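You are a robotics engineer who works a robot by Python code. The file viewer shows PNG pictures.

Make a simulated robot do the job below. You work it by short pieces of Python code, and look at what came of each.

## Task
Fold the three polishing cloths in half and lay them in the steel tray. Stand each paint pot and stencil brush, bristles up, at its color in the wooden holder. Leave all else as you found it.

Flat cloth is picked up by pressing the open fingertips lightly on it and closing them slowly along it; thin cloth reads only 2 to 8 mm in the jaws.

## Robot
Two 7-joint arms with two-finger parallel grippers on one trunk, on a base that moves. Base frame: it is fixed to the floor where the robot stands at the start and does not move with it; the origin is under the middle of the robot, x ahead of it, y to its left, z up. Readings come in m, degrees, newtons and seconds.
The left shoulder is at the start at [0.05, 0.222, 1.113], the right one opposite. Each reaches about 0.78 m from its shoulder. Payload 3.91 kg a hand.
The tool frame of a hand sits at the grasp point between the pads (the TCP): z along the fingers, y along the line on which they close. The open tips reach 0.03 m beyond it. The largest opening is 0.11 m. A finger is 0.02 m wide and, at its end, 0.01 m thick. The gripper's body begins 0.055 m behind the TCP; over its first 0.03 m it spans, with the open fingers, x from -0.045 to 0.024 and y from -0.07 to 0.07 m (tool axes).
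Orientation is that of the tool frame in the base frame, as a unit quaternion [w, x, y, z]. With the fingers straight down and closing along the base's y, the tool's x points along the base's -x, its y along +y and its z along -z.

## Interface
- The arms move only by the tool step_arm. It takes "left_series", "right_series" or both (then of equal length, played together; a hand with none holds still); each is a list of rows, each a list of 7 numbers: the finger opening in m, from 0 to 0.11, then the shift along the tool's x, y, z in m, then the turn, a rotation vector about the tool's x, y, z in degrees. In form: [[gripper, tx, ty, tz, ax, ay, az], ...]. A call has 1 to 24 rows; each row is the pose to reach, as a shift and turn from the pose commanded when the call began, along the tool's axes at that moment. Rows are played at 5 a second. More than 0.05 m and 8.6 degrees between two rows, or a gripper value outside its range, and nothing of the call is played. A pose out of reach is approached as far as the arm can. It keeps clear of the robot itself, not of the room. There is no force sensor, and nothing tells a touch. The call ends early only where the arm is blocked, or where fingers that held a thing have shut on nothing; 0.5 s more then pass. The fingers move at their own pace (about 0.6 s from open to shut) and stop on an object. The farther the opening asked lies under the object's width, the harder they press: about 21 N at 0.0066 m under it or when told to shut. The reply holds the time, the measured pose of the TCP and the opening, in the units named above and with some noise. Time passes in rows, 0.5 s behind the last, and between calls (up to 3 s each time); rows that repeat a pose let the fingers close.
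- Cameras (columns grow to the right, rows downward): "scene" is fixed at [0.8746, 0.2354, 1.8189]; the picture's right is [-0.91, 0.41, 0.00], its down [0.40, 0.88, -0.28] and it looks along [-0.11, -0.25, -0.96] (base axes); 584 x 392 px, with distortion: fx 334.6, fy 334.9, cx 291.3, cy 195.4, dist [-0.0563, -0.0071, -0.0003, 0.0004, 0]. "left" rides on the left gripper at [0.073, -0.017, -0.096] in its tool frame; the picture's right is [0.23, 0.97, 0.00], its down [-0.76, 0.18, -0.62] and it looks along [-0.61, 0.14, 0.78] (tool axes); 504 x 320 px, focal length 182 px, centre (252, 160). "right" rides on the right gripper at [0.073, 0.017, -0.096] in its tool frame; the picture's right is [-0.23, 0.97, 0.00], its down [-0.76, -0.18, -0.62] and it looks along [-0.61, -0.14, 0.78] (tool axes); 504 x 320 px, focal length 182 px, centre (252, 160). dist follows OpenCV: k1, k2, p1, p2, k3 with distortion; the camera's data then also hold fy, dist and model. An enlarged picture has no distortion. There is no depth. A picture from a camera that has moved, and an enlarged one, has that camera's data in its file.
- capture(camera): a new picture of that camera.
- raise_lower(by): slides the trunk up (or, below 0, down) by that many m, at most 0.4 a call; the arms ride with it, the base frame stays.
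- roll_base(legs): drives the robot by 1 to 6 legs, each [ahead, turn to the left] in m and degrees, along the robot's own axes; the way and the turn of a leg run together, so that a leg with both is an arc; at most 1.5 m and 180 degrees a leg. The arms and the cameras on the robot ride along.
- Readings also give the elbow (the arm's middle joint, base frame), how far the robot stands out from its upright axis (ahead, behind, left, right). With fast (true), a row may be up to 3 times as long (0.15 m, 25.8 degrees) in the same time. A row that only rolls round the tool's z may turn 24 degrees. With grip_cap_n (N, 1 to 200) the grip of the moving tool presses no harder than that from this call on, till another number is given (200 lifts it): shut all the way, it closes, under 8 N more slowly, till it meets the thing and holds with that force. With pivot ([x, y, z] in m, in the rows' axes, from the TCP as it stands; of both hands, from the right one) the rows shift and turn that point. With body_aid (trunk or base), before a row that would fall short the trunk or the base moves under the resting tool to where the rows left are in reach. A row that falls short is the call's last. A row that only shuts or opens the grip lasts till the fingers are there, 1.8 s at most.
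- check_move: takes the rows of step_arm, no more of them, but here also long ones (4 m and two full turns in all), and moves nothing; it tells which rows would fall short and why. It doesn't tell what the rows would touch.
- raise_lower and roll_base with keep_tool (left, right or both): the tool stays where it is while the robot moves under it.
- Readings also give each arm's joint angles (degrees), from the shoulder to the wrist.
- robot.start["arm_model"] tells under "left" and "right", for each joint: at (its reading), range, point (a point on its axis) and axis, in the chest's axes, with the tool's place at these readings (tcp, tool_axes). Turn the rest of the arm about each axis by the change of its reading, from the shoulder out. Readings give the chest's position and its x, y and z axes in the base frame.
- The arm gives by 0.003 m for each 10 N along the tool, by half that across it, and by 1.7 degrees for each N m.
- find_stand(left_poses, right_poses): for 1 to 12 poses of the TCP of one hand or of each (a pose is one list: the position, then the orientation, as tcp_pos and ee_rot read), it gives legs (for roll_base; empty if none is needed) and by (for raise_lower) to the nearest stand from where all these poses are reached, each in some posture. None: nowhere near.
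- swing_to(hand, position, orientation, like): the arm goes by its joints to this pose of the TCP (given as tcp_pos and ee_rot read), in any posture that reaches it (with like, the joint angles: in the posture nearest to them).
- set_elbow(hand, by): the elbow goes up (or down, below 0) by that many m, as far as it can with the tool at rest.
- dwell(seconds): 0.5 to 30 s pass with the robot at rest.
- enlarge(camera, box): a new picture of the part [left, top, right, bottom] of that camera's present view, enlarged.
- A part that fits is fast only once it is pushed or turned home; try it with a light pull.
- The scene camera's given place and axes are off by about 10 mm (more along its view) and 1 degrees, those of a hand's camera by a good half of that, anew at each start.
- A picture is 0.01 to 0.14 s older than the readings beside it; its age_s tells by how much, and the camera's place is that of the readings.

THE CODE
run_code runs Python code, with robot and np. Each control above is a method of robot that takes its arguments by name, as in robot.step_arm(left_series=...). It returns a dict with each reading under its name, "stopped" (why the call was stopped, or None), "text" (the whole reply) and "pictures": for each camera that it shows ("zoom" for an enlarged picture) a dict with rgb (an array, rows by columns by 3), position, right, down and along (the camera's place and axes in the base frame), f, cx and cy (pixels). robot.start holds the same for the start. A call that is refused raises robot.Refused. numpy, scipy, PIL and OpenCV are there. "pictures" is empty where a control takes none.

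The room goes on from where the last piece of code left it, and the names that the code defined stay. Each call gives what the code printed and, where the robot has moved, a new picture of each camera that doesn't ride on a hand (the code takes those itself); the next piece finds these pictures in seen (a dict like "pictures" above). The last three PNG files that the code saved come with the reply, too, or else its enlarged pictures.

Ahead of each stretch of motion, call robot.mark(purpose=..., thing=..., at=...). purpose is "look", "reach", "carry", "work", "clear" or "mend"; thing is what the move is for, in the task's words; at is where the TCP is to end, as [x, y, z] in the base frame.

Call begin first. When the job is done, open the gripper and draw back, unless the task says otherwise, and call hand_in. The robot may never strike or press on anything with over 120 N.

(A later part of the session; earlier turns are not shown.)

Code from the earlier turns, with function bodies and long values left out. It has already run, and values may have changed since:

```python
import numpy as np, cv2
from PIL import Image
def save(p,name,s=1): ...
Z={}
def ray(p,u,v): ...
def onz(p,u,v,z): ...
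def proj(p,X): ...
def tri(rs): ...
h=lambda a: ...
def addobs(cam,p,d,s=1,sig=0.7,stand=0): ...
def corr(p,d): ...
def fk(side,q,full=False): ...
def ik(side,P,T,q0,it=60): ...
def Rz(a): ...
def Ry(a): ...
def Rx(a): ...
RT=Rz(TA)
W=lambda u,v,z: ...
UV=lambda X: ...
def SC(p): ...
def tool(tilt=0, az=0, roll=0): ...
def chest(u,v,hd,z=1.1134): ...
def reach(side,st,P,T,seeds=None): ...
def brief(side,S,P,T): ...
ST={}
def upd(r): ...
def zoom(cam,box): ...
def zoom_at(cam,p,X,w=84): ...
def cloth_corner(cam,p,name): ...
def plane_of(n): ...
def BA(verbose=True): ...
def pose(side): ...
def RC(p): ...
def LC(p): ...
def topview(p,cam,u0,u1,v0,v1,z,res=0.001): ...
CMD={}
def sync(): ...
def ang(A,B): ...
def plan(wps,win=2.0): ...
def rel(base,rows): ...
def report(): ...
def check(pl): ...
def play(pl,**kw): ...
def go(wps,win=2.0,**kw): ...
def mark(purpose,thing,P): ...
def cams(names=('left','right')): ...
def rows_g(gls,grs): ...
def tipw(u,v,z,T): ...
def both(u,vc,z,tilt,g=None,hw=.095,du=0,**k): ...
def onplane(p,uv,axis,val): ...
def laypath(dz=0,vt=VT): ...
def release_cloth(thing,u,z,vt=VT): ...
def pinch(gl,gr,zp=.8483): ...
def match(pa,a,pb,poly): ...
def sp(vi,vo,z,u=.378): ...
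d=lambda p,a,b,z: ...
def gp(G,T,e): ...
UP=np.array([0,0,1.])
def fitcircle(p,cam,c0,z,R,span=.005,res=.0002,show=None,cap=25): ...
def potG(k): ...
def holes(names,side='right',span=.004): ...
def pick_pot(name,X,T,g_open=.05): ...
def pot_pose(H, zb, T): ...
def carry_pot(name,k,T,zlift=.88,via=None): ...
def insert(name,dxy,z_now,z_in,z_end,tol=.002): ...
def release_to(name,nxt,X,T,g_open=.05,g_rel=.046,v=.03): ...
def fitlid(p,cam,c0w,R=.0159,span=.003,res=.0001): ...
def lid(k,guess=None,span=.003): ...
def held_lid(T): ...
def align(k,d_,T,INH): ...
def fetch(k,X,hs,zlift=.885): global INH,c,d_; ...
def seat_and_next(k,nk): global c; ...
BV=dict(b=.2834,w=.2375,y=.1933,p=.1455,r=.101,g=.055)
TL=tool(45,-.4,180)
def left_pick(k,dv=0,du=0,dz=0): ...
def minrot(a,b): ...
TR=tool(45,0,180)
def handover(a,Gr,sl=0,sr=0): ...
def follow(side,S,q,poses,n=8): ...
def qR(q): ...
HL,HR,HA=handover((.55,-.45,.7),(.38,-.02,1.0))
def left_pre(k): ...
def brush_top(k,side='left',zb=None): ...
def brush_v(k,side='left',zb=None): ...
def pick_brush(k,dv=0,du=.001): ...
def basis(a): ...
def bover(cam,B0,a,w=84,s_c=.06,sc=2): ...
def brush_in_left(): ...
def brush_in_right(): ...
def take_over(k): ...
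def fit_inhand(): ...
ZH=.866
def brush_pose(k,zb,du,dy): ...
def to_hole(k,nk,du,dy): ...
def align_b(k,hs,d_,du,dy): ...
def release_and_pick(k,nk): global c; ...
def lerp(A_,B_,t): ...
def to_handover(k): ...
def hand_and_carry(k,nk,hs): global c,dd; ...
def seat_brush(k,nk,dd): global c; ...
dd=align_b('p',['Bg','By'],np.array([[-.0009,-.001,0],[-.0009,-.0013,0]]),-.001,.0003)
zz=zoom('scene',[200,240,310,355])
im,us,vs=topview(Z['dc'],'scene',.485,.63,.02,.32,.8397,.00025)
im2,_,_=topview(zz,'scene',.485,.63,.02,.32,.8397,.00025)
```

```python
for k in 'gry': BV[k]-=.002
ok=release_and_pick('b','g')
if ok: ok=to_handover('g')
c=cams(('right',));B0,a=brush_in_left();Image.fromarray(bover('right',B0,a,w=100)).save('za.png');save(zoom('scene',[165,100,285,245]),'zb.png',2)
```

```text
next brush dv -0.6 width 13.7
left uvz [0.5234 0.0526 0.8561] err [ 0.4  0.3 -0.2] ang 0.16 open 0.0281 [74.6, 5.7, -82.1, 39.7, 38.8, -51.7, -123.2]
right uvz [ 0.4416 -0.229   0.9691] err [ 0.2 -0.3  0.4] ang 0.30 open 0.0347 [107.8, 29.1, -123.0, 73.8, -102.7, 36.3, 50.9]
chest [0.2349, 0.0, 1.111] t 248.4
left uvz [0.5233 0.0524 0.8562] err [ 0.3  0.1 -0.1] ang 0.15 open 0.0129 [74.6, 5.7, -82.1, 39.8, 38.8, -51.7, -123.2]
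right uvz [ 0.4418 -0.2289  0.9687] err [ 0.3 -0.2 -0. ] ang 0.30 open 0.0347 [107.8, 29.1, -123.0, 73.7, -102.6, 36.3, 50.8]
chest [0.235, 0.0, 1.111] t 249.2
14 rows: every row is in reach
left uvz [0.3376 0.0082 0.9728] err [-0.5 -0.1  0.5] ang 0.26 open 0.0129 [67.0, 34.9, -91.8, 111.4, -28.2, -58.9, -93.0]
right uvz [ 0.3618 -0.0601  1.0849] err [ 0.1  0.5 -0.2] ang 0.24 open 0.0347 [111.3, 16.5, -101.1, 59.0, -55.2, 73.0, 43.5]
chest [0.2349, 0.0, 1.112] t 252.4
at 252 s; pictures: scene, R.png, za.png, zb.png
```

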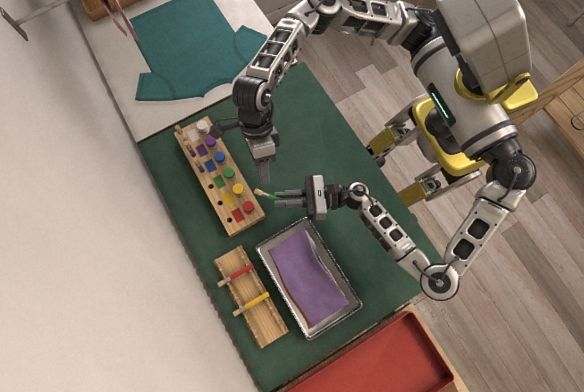

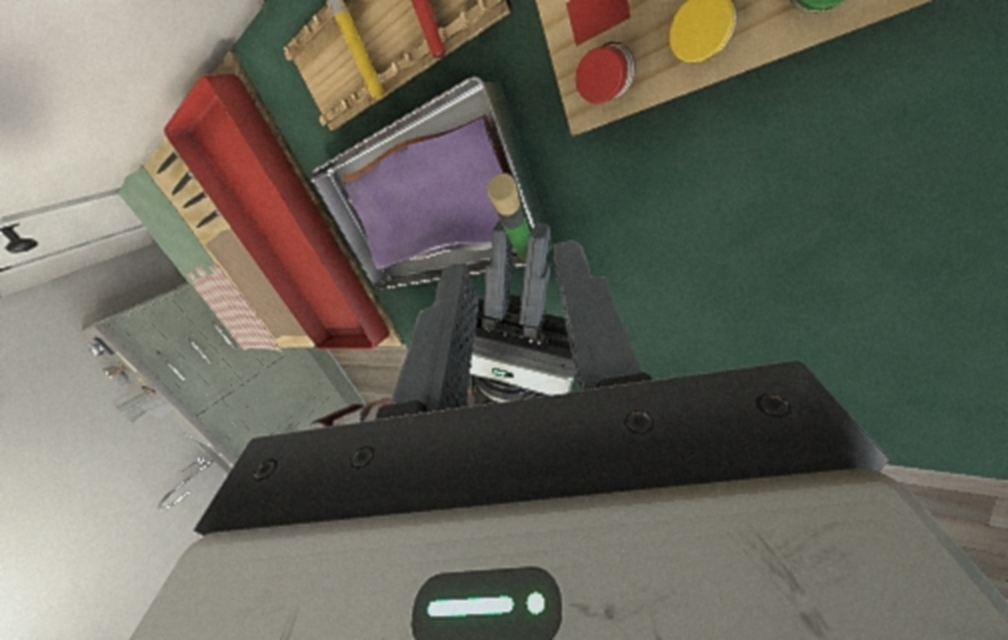

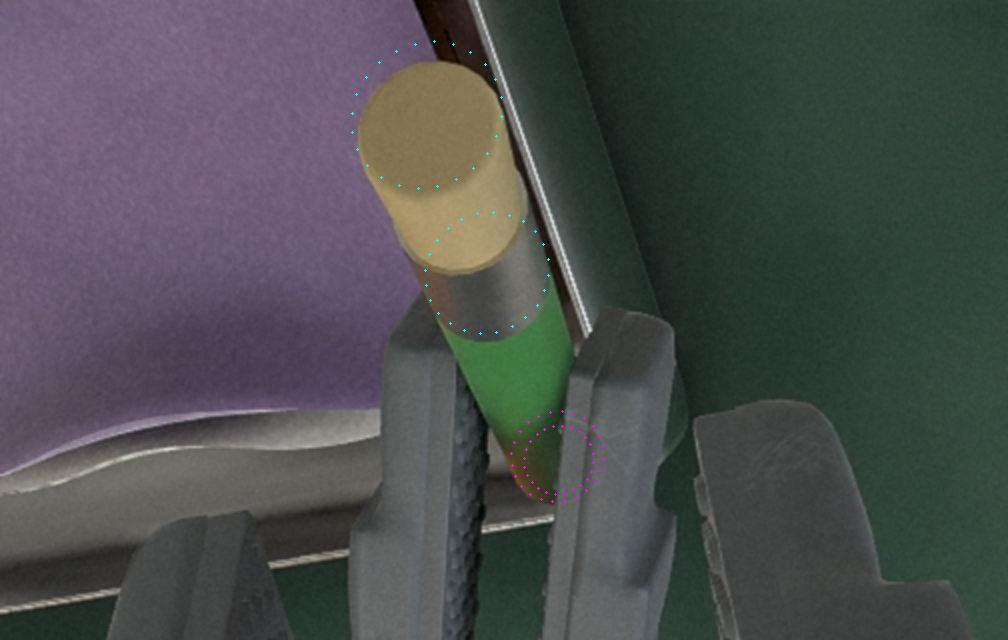

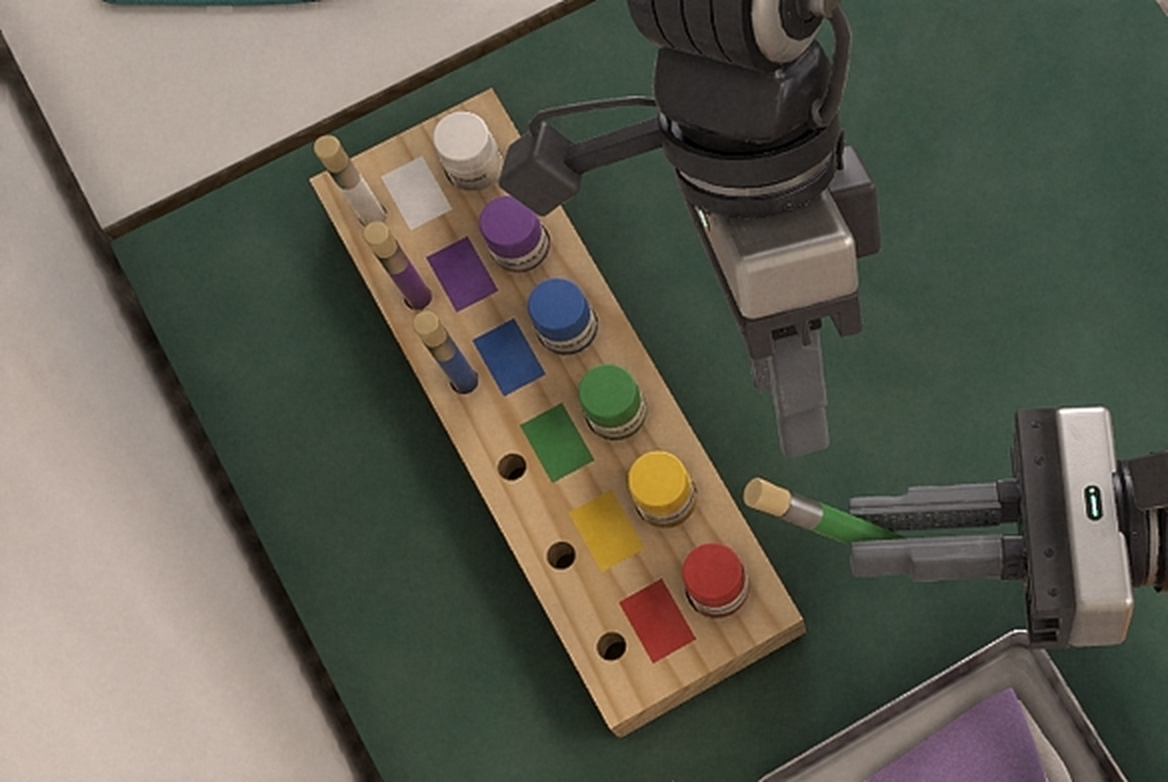

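```python
ok=hand_and_carry('g','y',['By','Br']);print(ok,ST['right_opening'])
```

```text
left uvz [0.338  0.008  0.9724] err [-0.2 -0.3  0.1] ang 0.38 open 0.0129 [67.0, 34.8, -91.8, 111.3, -28.1, -58.9, -93.0]
right uvz [ 0.3765 -0.0286  1.0183] err [ 0.5  0.3 -0.3] ang 0.09 open 0.0317 [104.5, 11.8, -102.8, 57.0, -58.1, 66.1, 43.7]
chest [0.235, 0.0, 1.112] t 254.0
left uvz [0.338  0.0079 0.9723] err [-0.2 -0.4 -0. ] ang 0.17 open 0.0129 [67.1, 34.9, -91.8, 111.3, -28.1, -58.8, -93.1]
right uvz [ 0.3765 -0.0285  1.0182] err [ 0.5  0.4 -0.4] ang 0.09 open 0.0129 [104.5, 11.8, -102.8, 57.1, -58.1, 66.0, 43.7]
chest [0.235, 0.0, 1.112] t 254.8
left uvz [0.2943 0.0315 0.9717] err [ 0.5 -0.   0. ] ang 0.17 open 0.0281 [65.8, 40.4, -94.2, 122.3, -30.3, -64.6, -93.9]
right uvz [ 0.3765 -0.0287  1.0182] err [ 0.5  0.2 -0.4] ang 0.09 open 0.0129 [104.7, 11.8, -102.7, 57.0, -58.1, 66.2, 43.7]
chest [0.235, -0.0, 1.1104] t 256.7
in hand du -1.3 dy 0.3 score 5.65
15 rows: every row is in reach
left uvz [0.4957 0.1914 0.9195] err [ 0.3  0.1 -0. ] ang 0.43 open 0.0281 [81.3, 36.5, -86.9, 74.3, 46.8, -56.8, -122.4]
right uvz [ 0.4815 -0.1689  0.9588] err [ 0.3 -0.  -0. ] ang 0.15 open 0.0129 [103.6, 14.9, -123.7, 58.4, -95.5, 35.8, 48.3]
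chest [0.2349, 0.0, 1.1116] t 260.2
By [-0.6 -1. ] 0.0081 0.38
Br [-0.5 -1.2] 0.0081 0.77
in hand du -3.9 dy 0.8 score 5.74
hole offset [-0.5 -0.6] correction [-0.3  0.5]
True 0.0129
at 260 s; pictures: scene, R.png, t.png, zb.png
```

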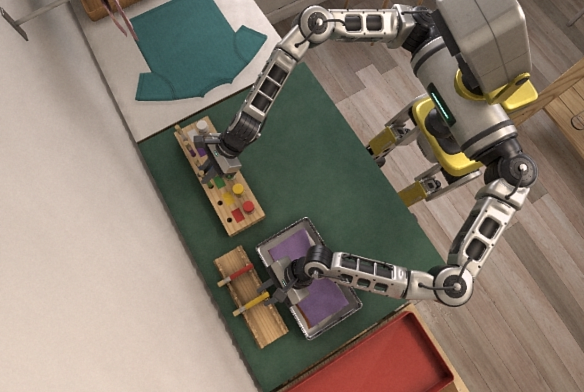

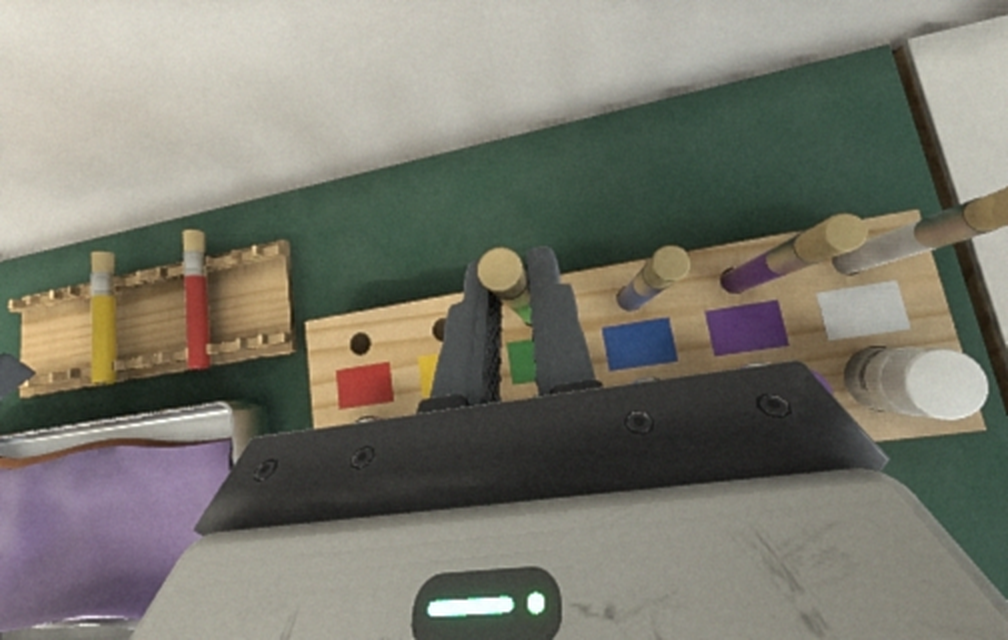

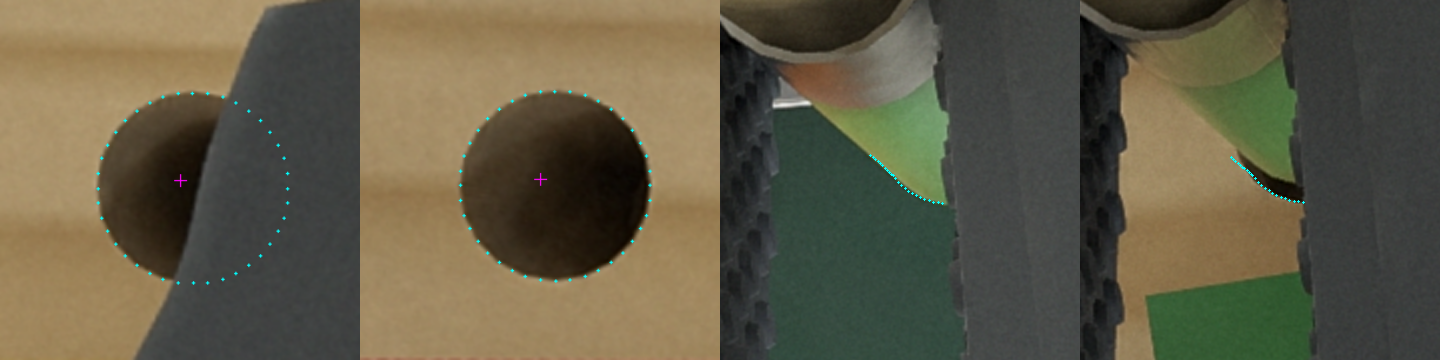

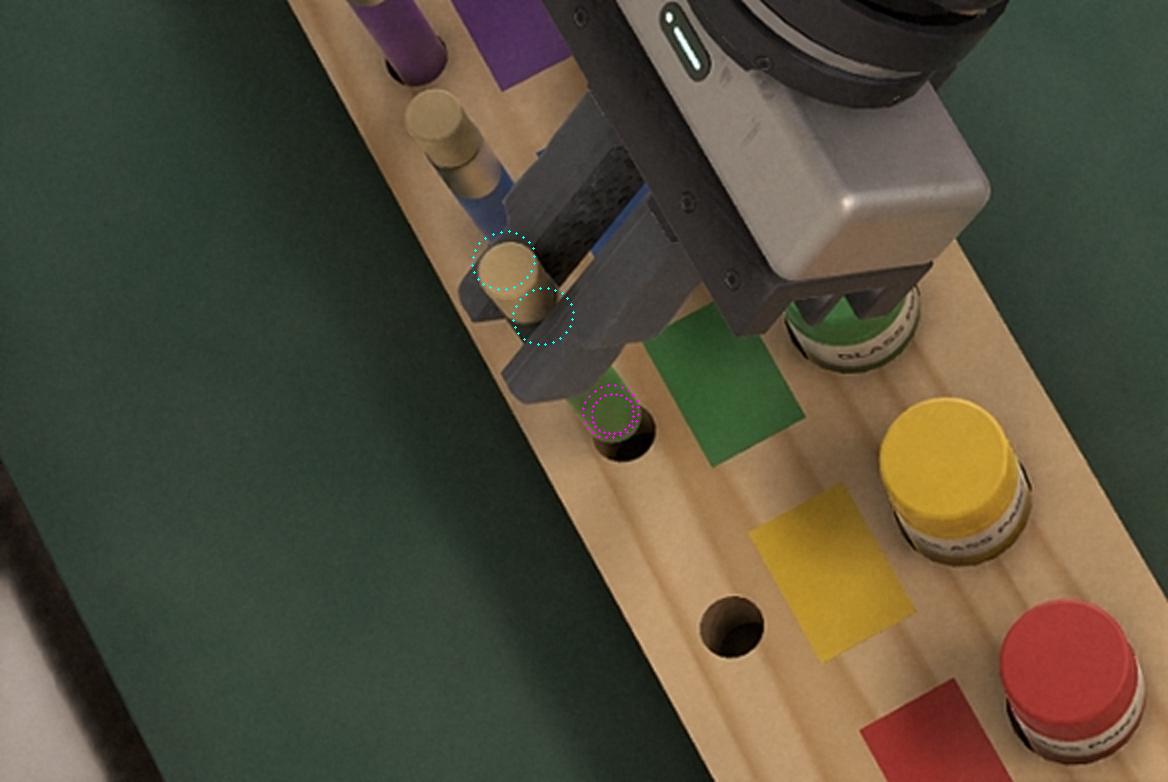

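```python
ok=seat_brush('g','y',dd);print(ok,ST['left_opening'],ST['right_opening'])
```

```text
left uvz [0.4957 0.1913 0.9195] err [ 0.2 -0.  -0. ] ang 0.35 open 0.0281 [81.3, 36.5, -86.8, 74.3, 46.9, -56.9, -122.4]
right uvz [ 0.4813 -0.1685  0.9425] err [ 0.3 -0.2 -0.3] ang 0.15 open 0.0129 [101.3, 15.1, -122.5, 58.2, -98.7, 35.4, 49.8]
chest [0.2351, -0.0001, 1.1114] t 261.4
left uvz [0.4957 0.1914 0.9197] err [0.3 0.1 0.2] ang 0.43 open 0.0281 [81.3, 36.5, -86.8, 74.3, 46.9, -56.9, -122.4]
right uvz [ 0.4813 -0.1691  0.9245] err [ 0.4 -0.8 -0.3] ang 0.15 open 0.0129 [99.5, 14.7, -123.2, 57.5, -100.4, 33.9, 51.4]
chest [0.235, 0.0, 1.1114] t 262.5
next brush dv -1.2 width 14.2
left uvz [0.524  0.19   0.8564] err [0.3 0.1 0.1] ang 0.43 open 0.0281 [75.7, 29.2, -87.7, 58.8, 45.4, -47.0, -125.2]
right uvz [ 0.4418 -0.1683  0.9684] err [-0.2  0.  -0.3] ang 0.13 open 0.0324 [108.6, 21.6, -123.8, 74.4, -105.7, 38.6, 60.5]
chest [0.235, 0.0, 1.1114] t 264.8
left uvz [0.5241 0.1902 0.8563] err [0.3 0.3 0. ] ang 0.38 open 0.0129 [75.6, 29.2, -87.7, 58.8, 45.4, -47.0, -125.2]
right uvz [ 0.4419 -0.1686  0.9686] err [-0.2 -0.3 -0.1] ang 0.15 open 0.0324 [108.6, 21.7, -123.8, 74.4, -105.6, 38.6, 60.5]
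chest [0.235, 0.0, 1.1114] t 265.5
14 rows: every row is in reach
left uvz [0.3377 0.0077 0.9724] err [-0.4 -0.6  0.1] ang 0.17 open 0.0129 [67.2, 34.8, -91.9, 111.5, -27.9, -59.0, -93.3]
right uvz [ 0.3617 -0.0609  1.0846] err [ 0.  -0.3 -0.5] ang 0.16 open 0.0354 [110.7, 16.6, -99.8, 58.9, -56.5, 73.8, 43.8]
chest [0.235, 0.0, 1.1111] t 268.7
True 0.0129 0.0354
at 269 s; pictures: scene, R.png, za.png, zb.png
```

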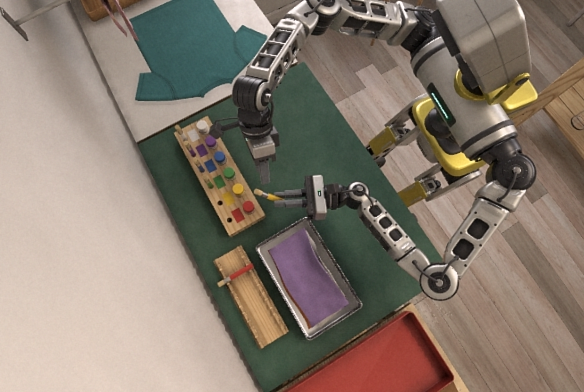

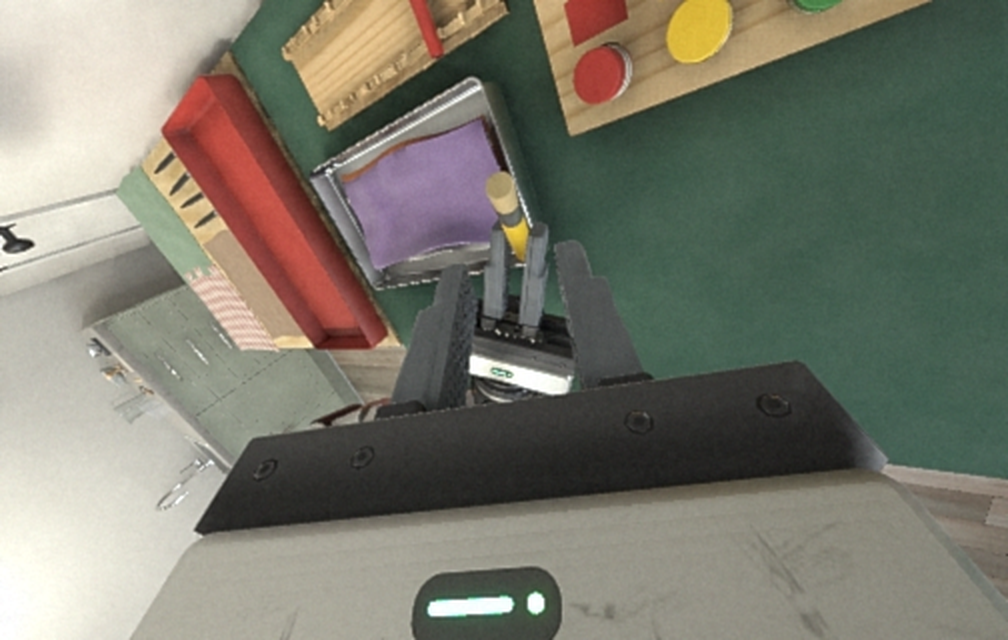

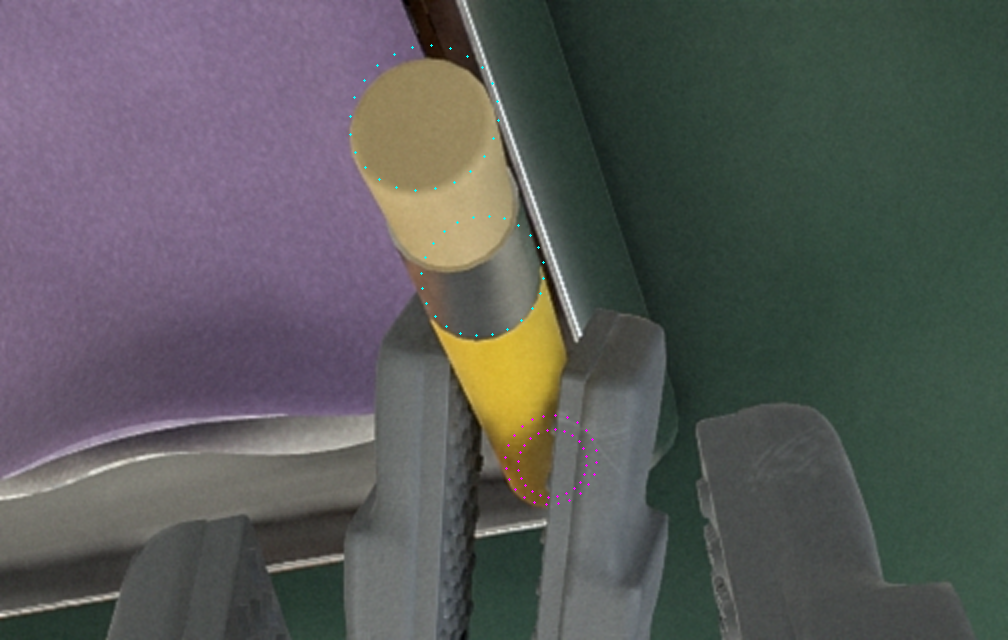

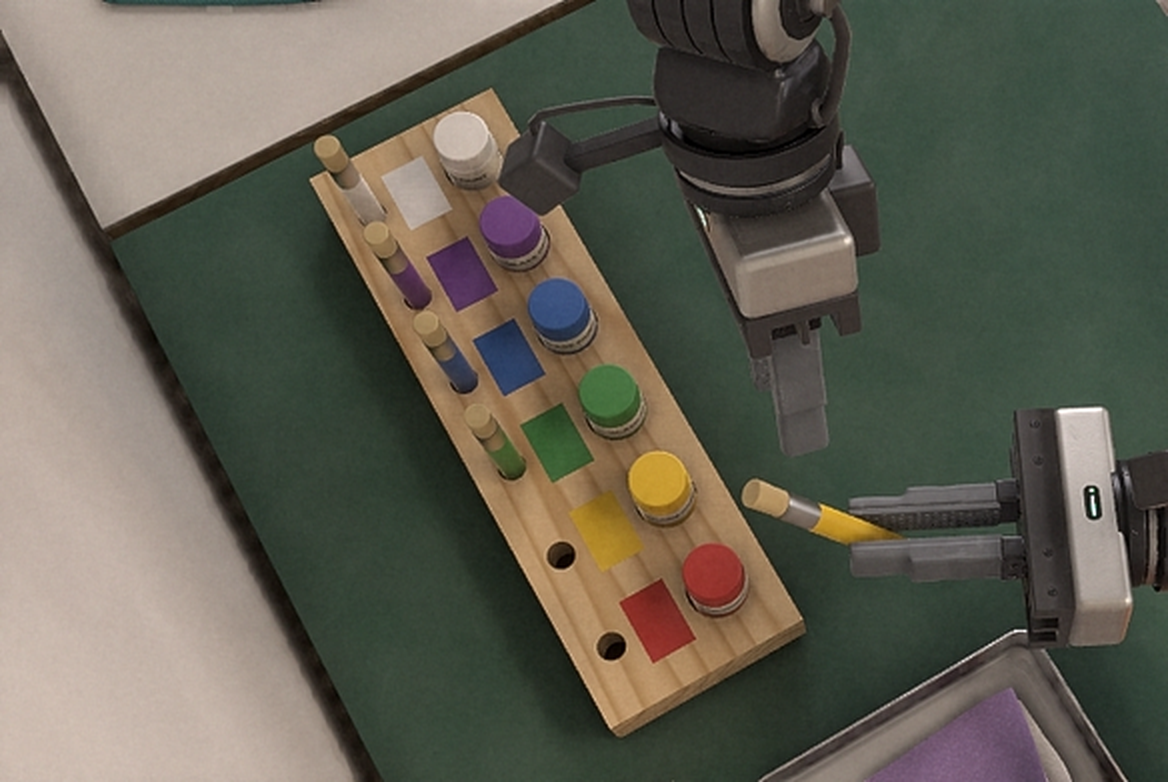

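```python
ok=hand_and_carry('y','r',['Br']);print(ok,ST['right_opening'])
```

```text
left uvz [0.3381 0.0082 0.9722] err [-0.  -0.1 -0.1] ang 0.19 open 0.0129 [67.3, 34.9, -91.9, 111.5, -27.7, -58.9, -93.3]
right uvz [ 0.3763 -0.0288  1.0179] err [ 0.3  0.1 -0.7] ang 0.25 open 0.0294 [104.9, 11.6, -103.3, 56.9, -57.7, 66.1, 43.6]
chest [0.235, 0.0, 1.1111] t 270.4
left uvz [0.338  0.008  0.9721] err [-0.2 -0.3 -0.2] ang 0.19 open 0.0129 [67.3, 34.9, -91.9, 111.5, -27.7, -58.9, -93.3]
right uvz [ 0.3763 -0.0286  1.0182] err [ 0.3  0.3 -0.4] ang 0.15 open 0.0132 [104.9, 11.6, -103.2, 56.9, -57.7, 66.1, 43.6]
chest [0.235, 0.0, 1.1111] t 271.2
left uvz [0.2938 0.032  0.9717] err [-0.1  0.4  0. ] ang 0.19 open 0.0279 [64.5, 40.5, -92.9, 122.4, -30.3, -64.2, -95.0]
right uvz [ 0.3763 -0.0287  1.018 ] err [ 0.3  0.2 -0.6] ang 0.25 open 0.0132 [104.9, 11.6, -103.3, 56.9, -57.7, 66.2, 43.6]
chest [0.2349, 0.0001, 1.1111] t 273.0
in hand du -1.5 dy 0.0 score 7.86
15 rows: every row is in reach
left uvz [0.4954 0.0989 0.9192] err [ 0.4 -0.2 -0.3] ang 0.23 open 0.0279 [78.7, 21.9, -81.4, 66.4, 40.6, -63.5, -119.4]
right uvz [ 0.482  -0.1091  0.9582] err [ 0.3 -0.1 -0.6] ang 0.32 open 0.0132 [103.7, 6.9, -124.5, 56.0, -96.8, 38.3, 54.9]
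chest [0.235, 0.0, 1.1111] t 276.3
Br [-0.7 -1.4] 0.0081 0.39
in hand du -1.8 dy 0.3 score 6.36
hole offset [-0.7 -1.1] correction [-0.4  0.5]
True 0.0132
at 276 s; pictures: scene, R.png, t.png, zb.png
```

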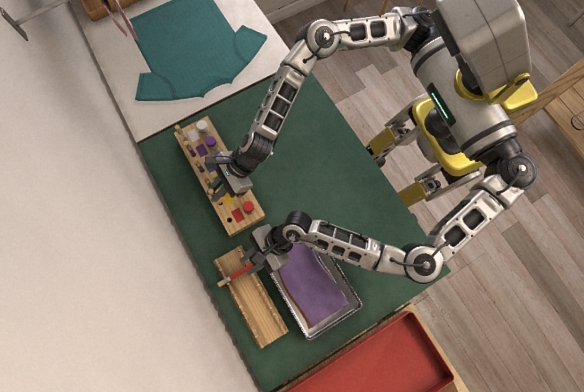

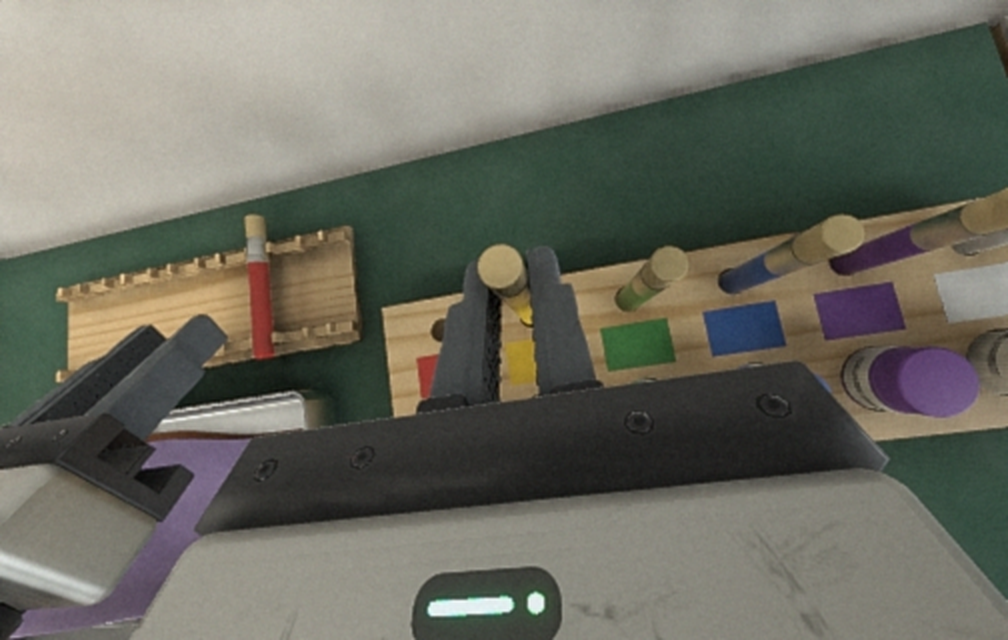

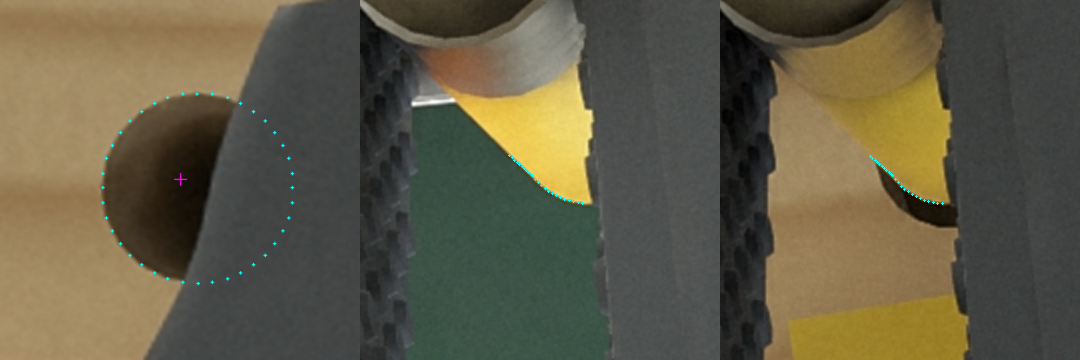

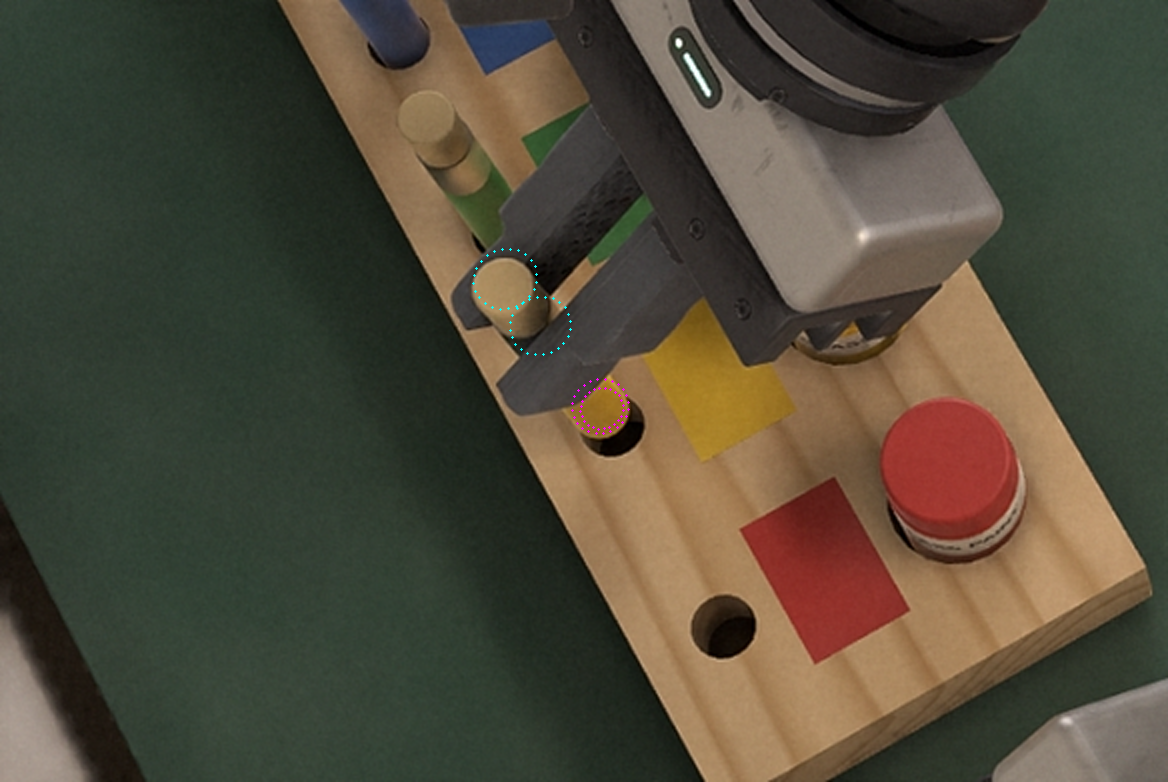

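```python
ok=seat_brush('y','r',dd);print(ok,ST['left_opening'],ST['right_opening'])
```

```text
left uvz [0.4954 0.099  0.92  ] err [ 0.5 -0.1  0.5] ang 0.15 open 0.0279 [78.8, 21.9, -81.4, 66.4, 40.6, -63.5, -119.4]
right uvz [ 0.4813 -0.109   0.943 ] err [ 0.  -0.4  0.2] ang 0.32 open 0.0132 [101.3, 7.3, -123.0, 55.9, -100.6, 38.2, 56.5]
chest [0.2349, 0.0001, 1.1115] t 277.5
left uvz [0.4954 0.0989 0.9196] err [ 0.4 -0.2  0.1] ang 0.15 open 0.0279 [78.7, 21.9, -81.4, 66.4, 40.6, -63.5, -119.4]
right uvz [ 0.4814 -0.1088  0.9247] err [ 0.2 -0.2 -0.1] ang 0.32 open 0.0132 [99.4, 6.8, -123.7, 55.1, -102.3, 36.8, 58.1]
chest [0.235, 0.0, 1.1115] t 278.5
next brush dv -1.3 width 13.8
left uvz [0.5234 0.0974 0.8562] err [ 0.2 -0.2 -0.1] ang 0.15 open 0.0279 [74.0, 14.5, -82.4, 49.0, 39.1, -52.1, -122.9]
right uvz [ 0.4425 -0.1086  0.9681] err [ 0.2 -0.1 -0.6] ang 0.38 open 0.0345 [108.6, 13.3, -123.9, 72.3, -106.8, 41.4, 67.5]
chest [0.235, 0.0, 1.1114] t 280.6
left uvz [0.5234 0.0974 0.8561] err [ 0.2 -0.2 -0.2] ang 0.15 open 0.0129 [74.0, 14.5, -82.4, 49.0, 39.1, -52.1, -122.9]
right uvz [ 0.4425 -0.1085  0.9683] err [ 0.1  0.  -0.4] ang 0.38 open 0.0345 [108.6, 13.3, -123.9, 72.3, -106.7, 41.4, 67.4]
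chest [0.235, 0.0, 1.1115] t 281.7
14 rows: every row is in reach
left uvz [0.3382 0.0082 0.9723] err [ 0.1 -0.1 -0. ] ang 0.16 open 0.0129 [66.2, 35.0, -90.7, 111.4, -28.2, -58.2, -93.9]
right uvz [ 0.3617 -0.0601  1.0847] err [ 0.   0.5 -0.4] ang 0.43 open 0.0345 [111.1, 16.6, -100.3, 59.2, -56.3, 73.3, 44.1]
chest [0.235, 0.0001, 1.1109] t 284.9
True 0.0129 0.0345
at 285 s; pictures: scene, R.png, za.png, zb.png
```

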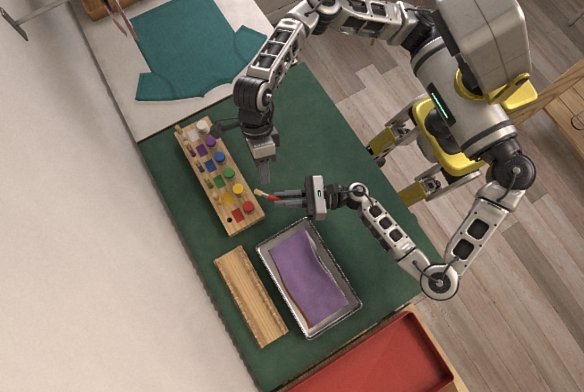

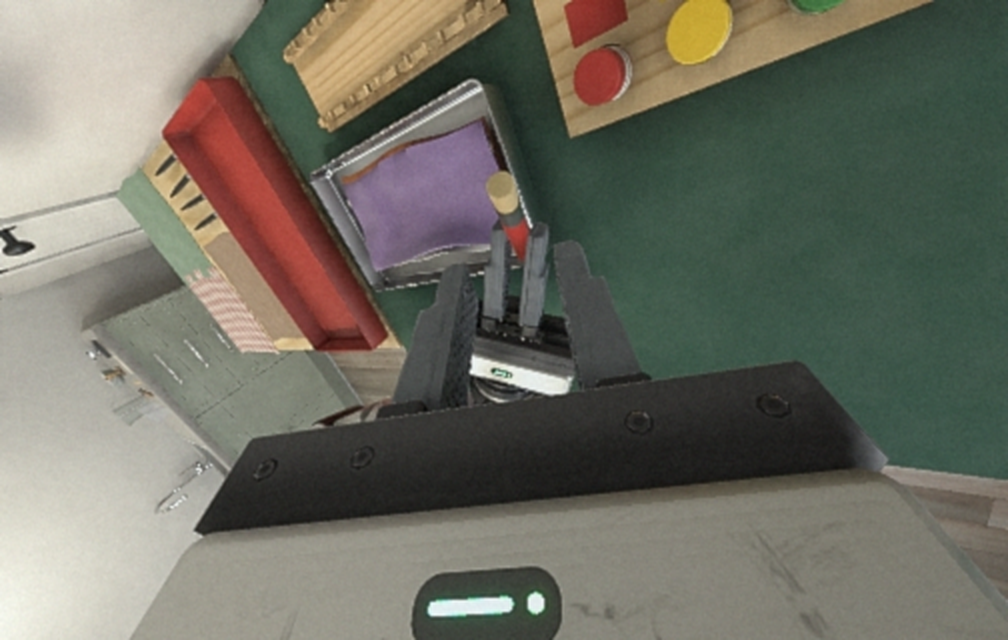

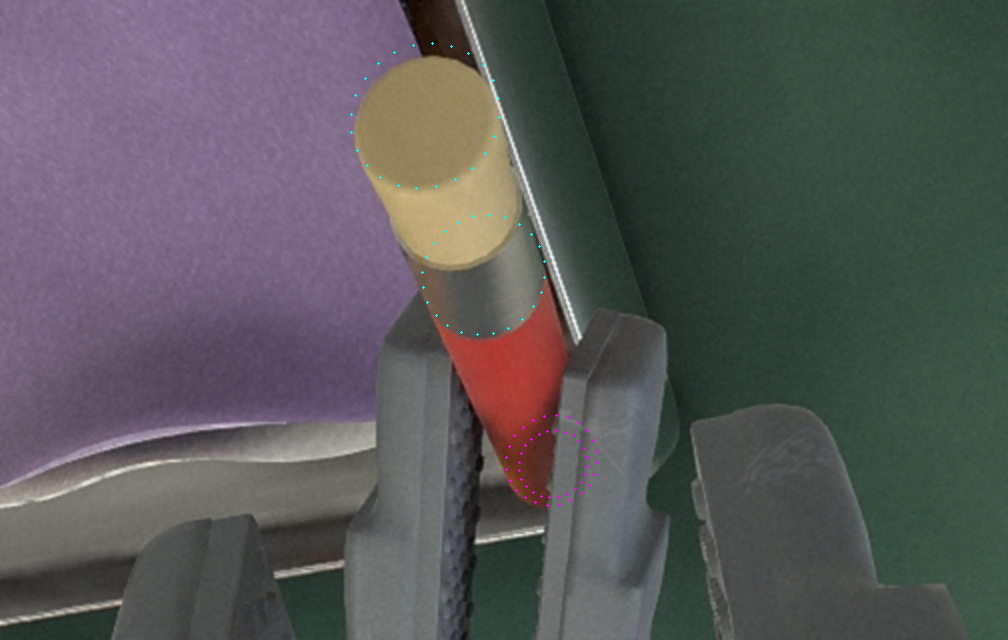

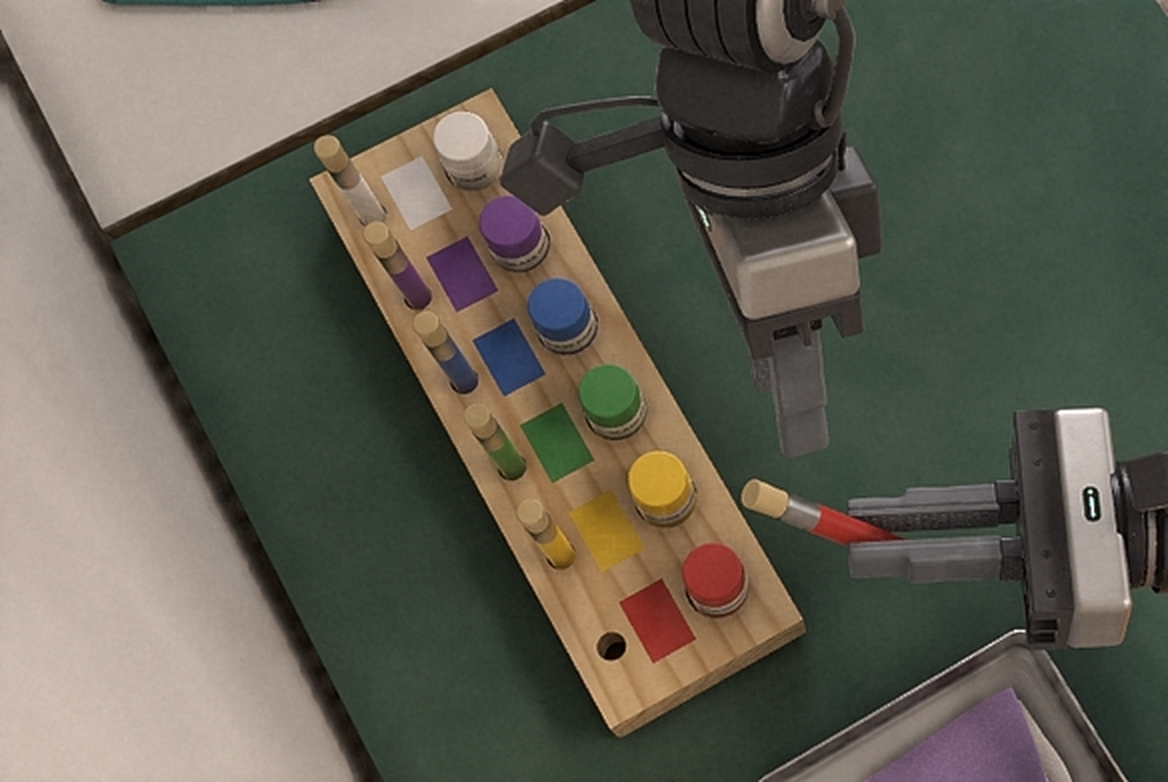

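```python
Lend=(W(.25,.22,1.03),lerp(HL,(HL[0],TL),.3)[1])
ok=take_over('r')
if ok:
    c=cams(('right',));du,dy,v0=fit_inhand()
    ok=-.003<du<.001
if ok:
    L0_=CMD['left']
    w1=dict(right=(brush_pose('r',.915,du,dy),TR,None),left=lerp(L0_,Lend,.85)+(.055,),v=.03,w=7);w2=dict(right=(brush_pose('r',ZH,du,dy),TR,None),left=Lend+(.06,),v=.012)
    pl=plan([w1,w2],win=2);r=check(pl)
    ok='every row' in r['text']
if ok:
    mark('carry','red stencil brush',brush_pose('r',.831,du,dy));ok=play(pl)
    c=cams(('right',));du2,dy2,vis=fit_inhand()
    Image.fromarray(np.hstack([v0,vis])).save('t.png')
    dd=align_b('r',['Br'],np.array([[-.0007,-.0011,0]]),du,dy)
    B0,a=brush_in_right();Image.fromarray(bover('scene',B0+du*RT[:,0]+dy*TR[:,1],a,s_c=.02)).save('zb.png')
print(ok)
```

```text
left uvz [0.3385 0.0081 0.9722] err [ 0.3 -0.2 -0.1] ang 0.31 open 0.0129 [66.2, 34.9, -90.6, 111.4, -28.1, -58.3, -93.9]
right uvz [ 0.376  -0.0283  1.0182] err [-0.   0.6 -0.4] ang 0.32 open 0.0306 [104.4, 11.9, -102.1, 57.4, -59.3, 66.4, 44.4]
chest [0.235, 0.0001, 1.1109] t 286.3
left uvz [0.3384 0.0081 0.9721] err [ 0.2 -0.2 -0.2] ang 0.31 open 0.0129 [66.2, 34.9, -90.6, 111.3, -28.1, -58.3, -93.9]
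right uvz [ 0.376  -0.0282  1.0184] err [-0.   0.7 -0.2] ang 0.32 open 0.013 [104.4, 11.9, -102.0, 57.4, -59.2, 66.4, 44.4]
chest [0.235, 0.0, 1.1109] t 287.1
left uvz [0.2941 0.0317 0.9722] err [0.2 0.1 0.5] ang 0.08 open 0.0281 [63.4, 40.5, -91.7, 122.3, -30.6, -63.6, -95.7]
right uvz [ 0.376  -0.0283  1.0182] err [-0.   0.6 -0.4] ang 0.41 open 0.013 [104.4, 11.9, -102.1, 57.4, -59.3, 66.4, 44.4]
chest [0.2349, 0.0001, 1.1109] t 288.9
in hand du -0.9 dy 0.2 score 6.18
13 rows: left hand would fall short: row 8, 9, 10, 11, 12, 13 (row 8: joint 4 at its end (1 is at the shoulder); short by 0.018 m and 1.0 degrees; the last pose is in reach with the trunk moved by 0.1 m; with body_aid the robot looks for a place from which the rows are in reach)
False
at 289 s; pictures: scene, R.png
```

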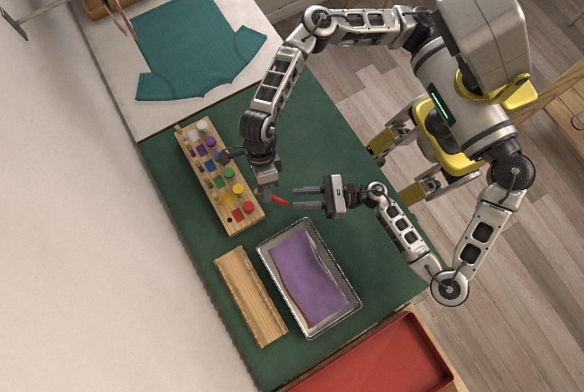

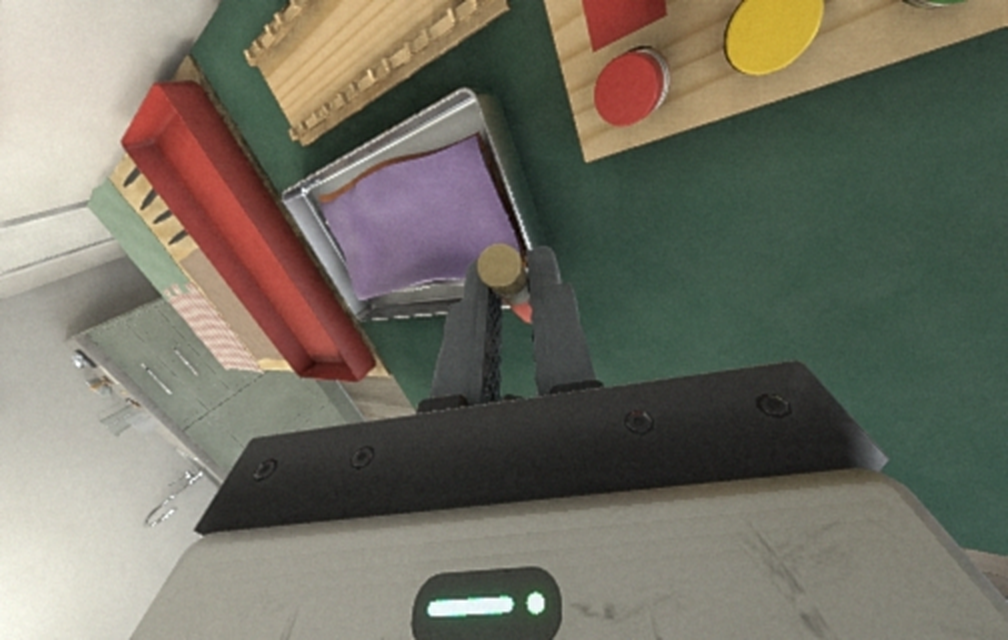

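```python
L0_=CMD['left'];ok=False
for (u_,v_,z_,f_) in [(.27,.16,1.0,.5),(.29,.17,1.0,.6),(.32,.18,1.0,.7)]:
    Lend=(W(u_,v_,z_),lerp(HL,(HL[0],TL),f_)[1])
    w1=dict(right=(brush_pose('r',.915,du,dy),TR,None),left=lerp(L0_,Lend,.85)+(.055,),v=.03,w=7);w2=dict(right=(brush_pose('r',ZH,du,dy),TR,None),left=Lend+(.06,),v=.012)
    pl=plan([w1,w2],win=2);r=check(pl)
    if 'every row' in r['text']: ok=True;break
if ok:
    mark('carry','red stencil brush',brush_pose('r',.831,du,dy));ok=play(pl)
    c=cams(('right',));du2,dy2,vis=fit_inhand()
    Image.fromarray(np.hstack([v0,vis])).save('t.png')
    dd=align_b('r',['Br'],np.array([[-.0007,-.0011,0]]),du,dy)
    B0,a=brush_in_right();Image.fromarray(bover('scene',B0+du*RT[:,0]+dy*TR[:,1],a,s_c=.02)).save('zb.png')
print(ok)
```

```text
13 rows: every row is in reach
left uvz [0.2707 0.1593 0.9997] err [ 0.7 -0.7 -0.3] ang 0.39 open 0.0591 [72.7, 61.8, -83.0, 141.2, 11.0, -74.3, -100.7]
right uvz [ 0.4817 -0.0492  0.9585] err [ 0.4 -0.6 -0.3] ang 0.17 open 0.013 [103.3, -2.0, -126.0, 50.5, -93.9, 39.8, 57.9]
chest [0.235, 0.0, 1.1112] t 291.9
in hand du -3.7 dy 0.8 score 6.25
hole offset [-0.7 -1.1] correction [-0.4  0.2]
True
at 292 s; pictures: scene, R.png, t.png, zb.png
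```

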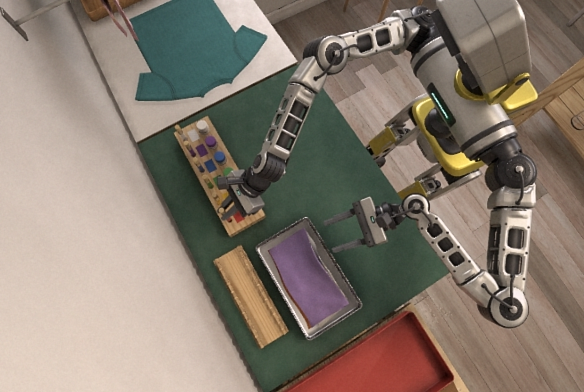

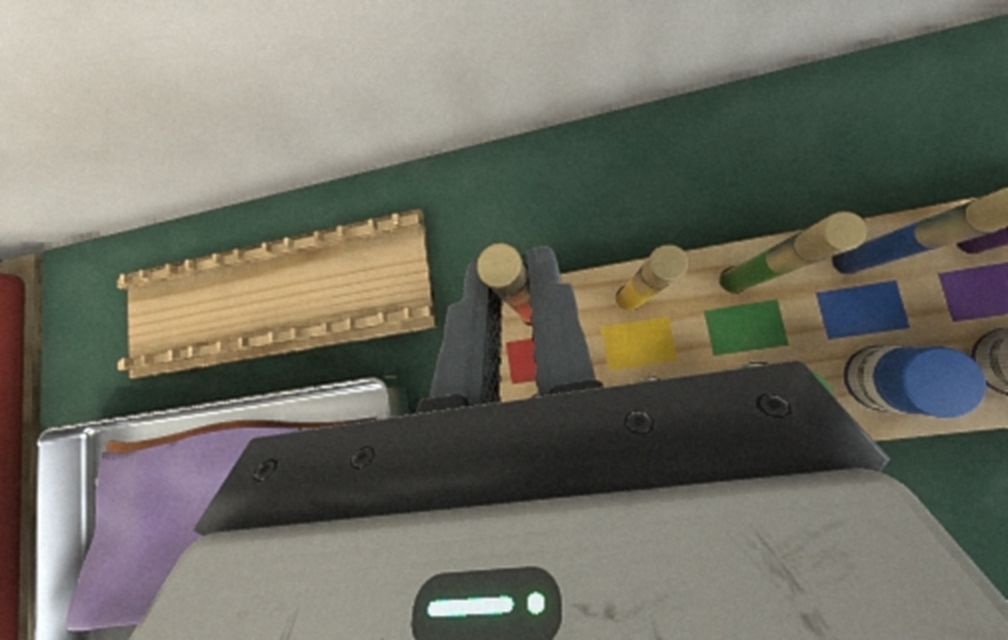

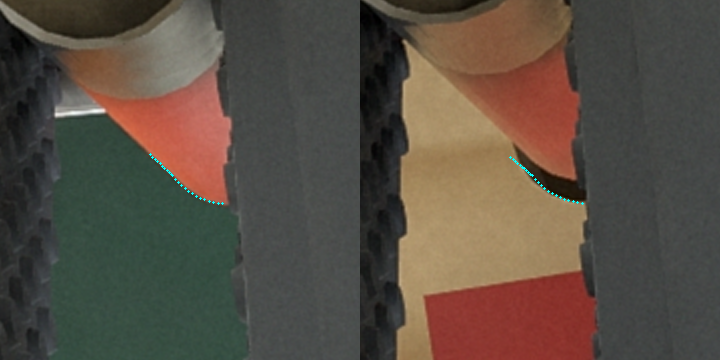

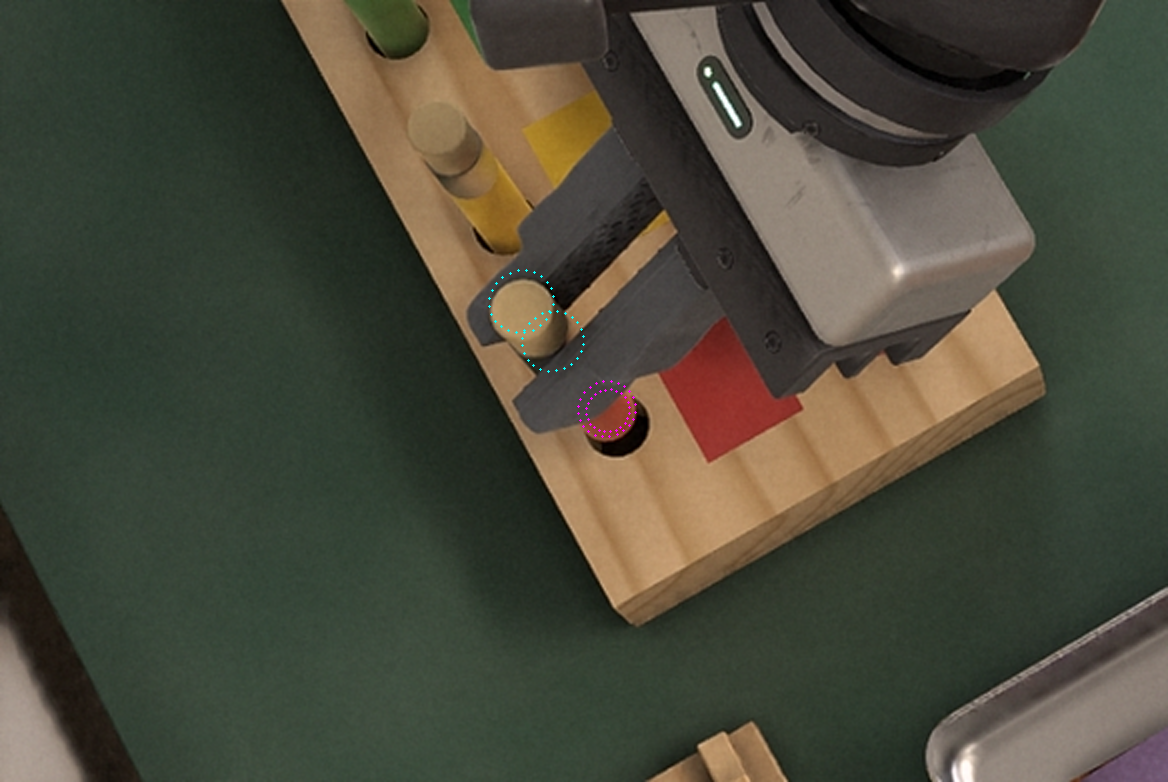

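```python
dd=np.array([-.0004,.0004])
ok=insert('red stencil brush',dd,ZH,.850,.832)
if ok:
    P,T=CMD['right'];back=P-.055*T[:,2]+.005*UP;Rend=W(.32,-.13,1.03)
    pl=plan([dict(right=(P,T,.032),n=1.5),dict(n=.5),dict(right=(back,T,.034),v=.018),dict(right=(Rend,T,.06),v=.03)],win=1.2);r=check(pl)
    ok='every row' in r['text']
    if ok:
        mark('clear','red stencil brush',Rend);ok=play(pl)
save(zoom('scene',[165,100,285,245]),'za.png',2);save(zoom('scene',[250,210,375,345]),'zb.png',2)
print(ok)
```

```text
left uvz [0.2706 0.1591 0.9993] err [ 0.6 -0.9 -0.7] ang 0.24 open 0.0591 [72.7, 61.7, -83.0, 141.2, 11.0, -74.3, -100.7]
right uvz [ 0.4812 -0.0483  0.9424] err [ 0.3 -0.  -0.4] ang 0.17 open 0.013 [100.4, -1.6, -123.4, 50.1, -98.6, 40.4, 59.2]
chest [0.235, 0.0, 1.1112] t 293.2
left uvz [0.2706 0.1592 0.9996] err [ 0.6 -0.8 -0.4] ang 0.24 open 0.0591 [72.7, 61.7, -83.0, 141.2, 11.0, -74.3, -100.7]
right uvz [ 0.4813 -0.0482  0.9248] err [ 0.4  0.  -0. ] ang 0.17 open 0.013 [98.6, -2.0, -124.3, 49.3, -100.1, 39.0, 60.6]
chest [0.235, 0.0, 1.1112] t 294.3
12 rows: every row is in reach
left uvz [0.2706 0.1591 0.9995] err [ 0.6 -0.9 -0.5] ang 0.24 open 0.0591 [72.7, 61.7, -83.0, 141.2, 10.9, -74.3, -100.7]
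right uvz [ 0.3198 -0.1299  1.0293] err [-0.2  0.1 -0.7] ang 0.15 open 0.0611 [127.1, 29.4, -125.6, 108.1, -111.2, 50.1, 81.7]
chest [0.2349, -0.0001, 1.1116] t 297.6
True
at 298 s; pictures: scene, za.png, zb.png
```

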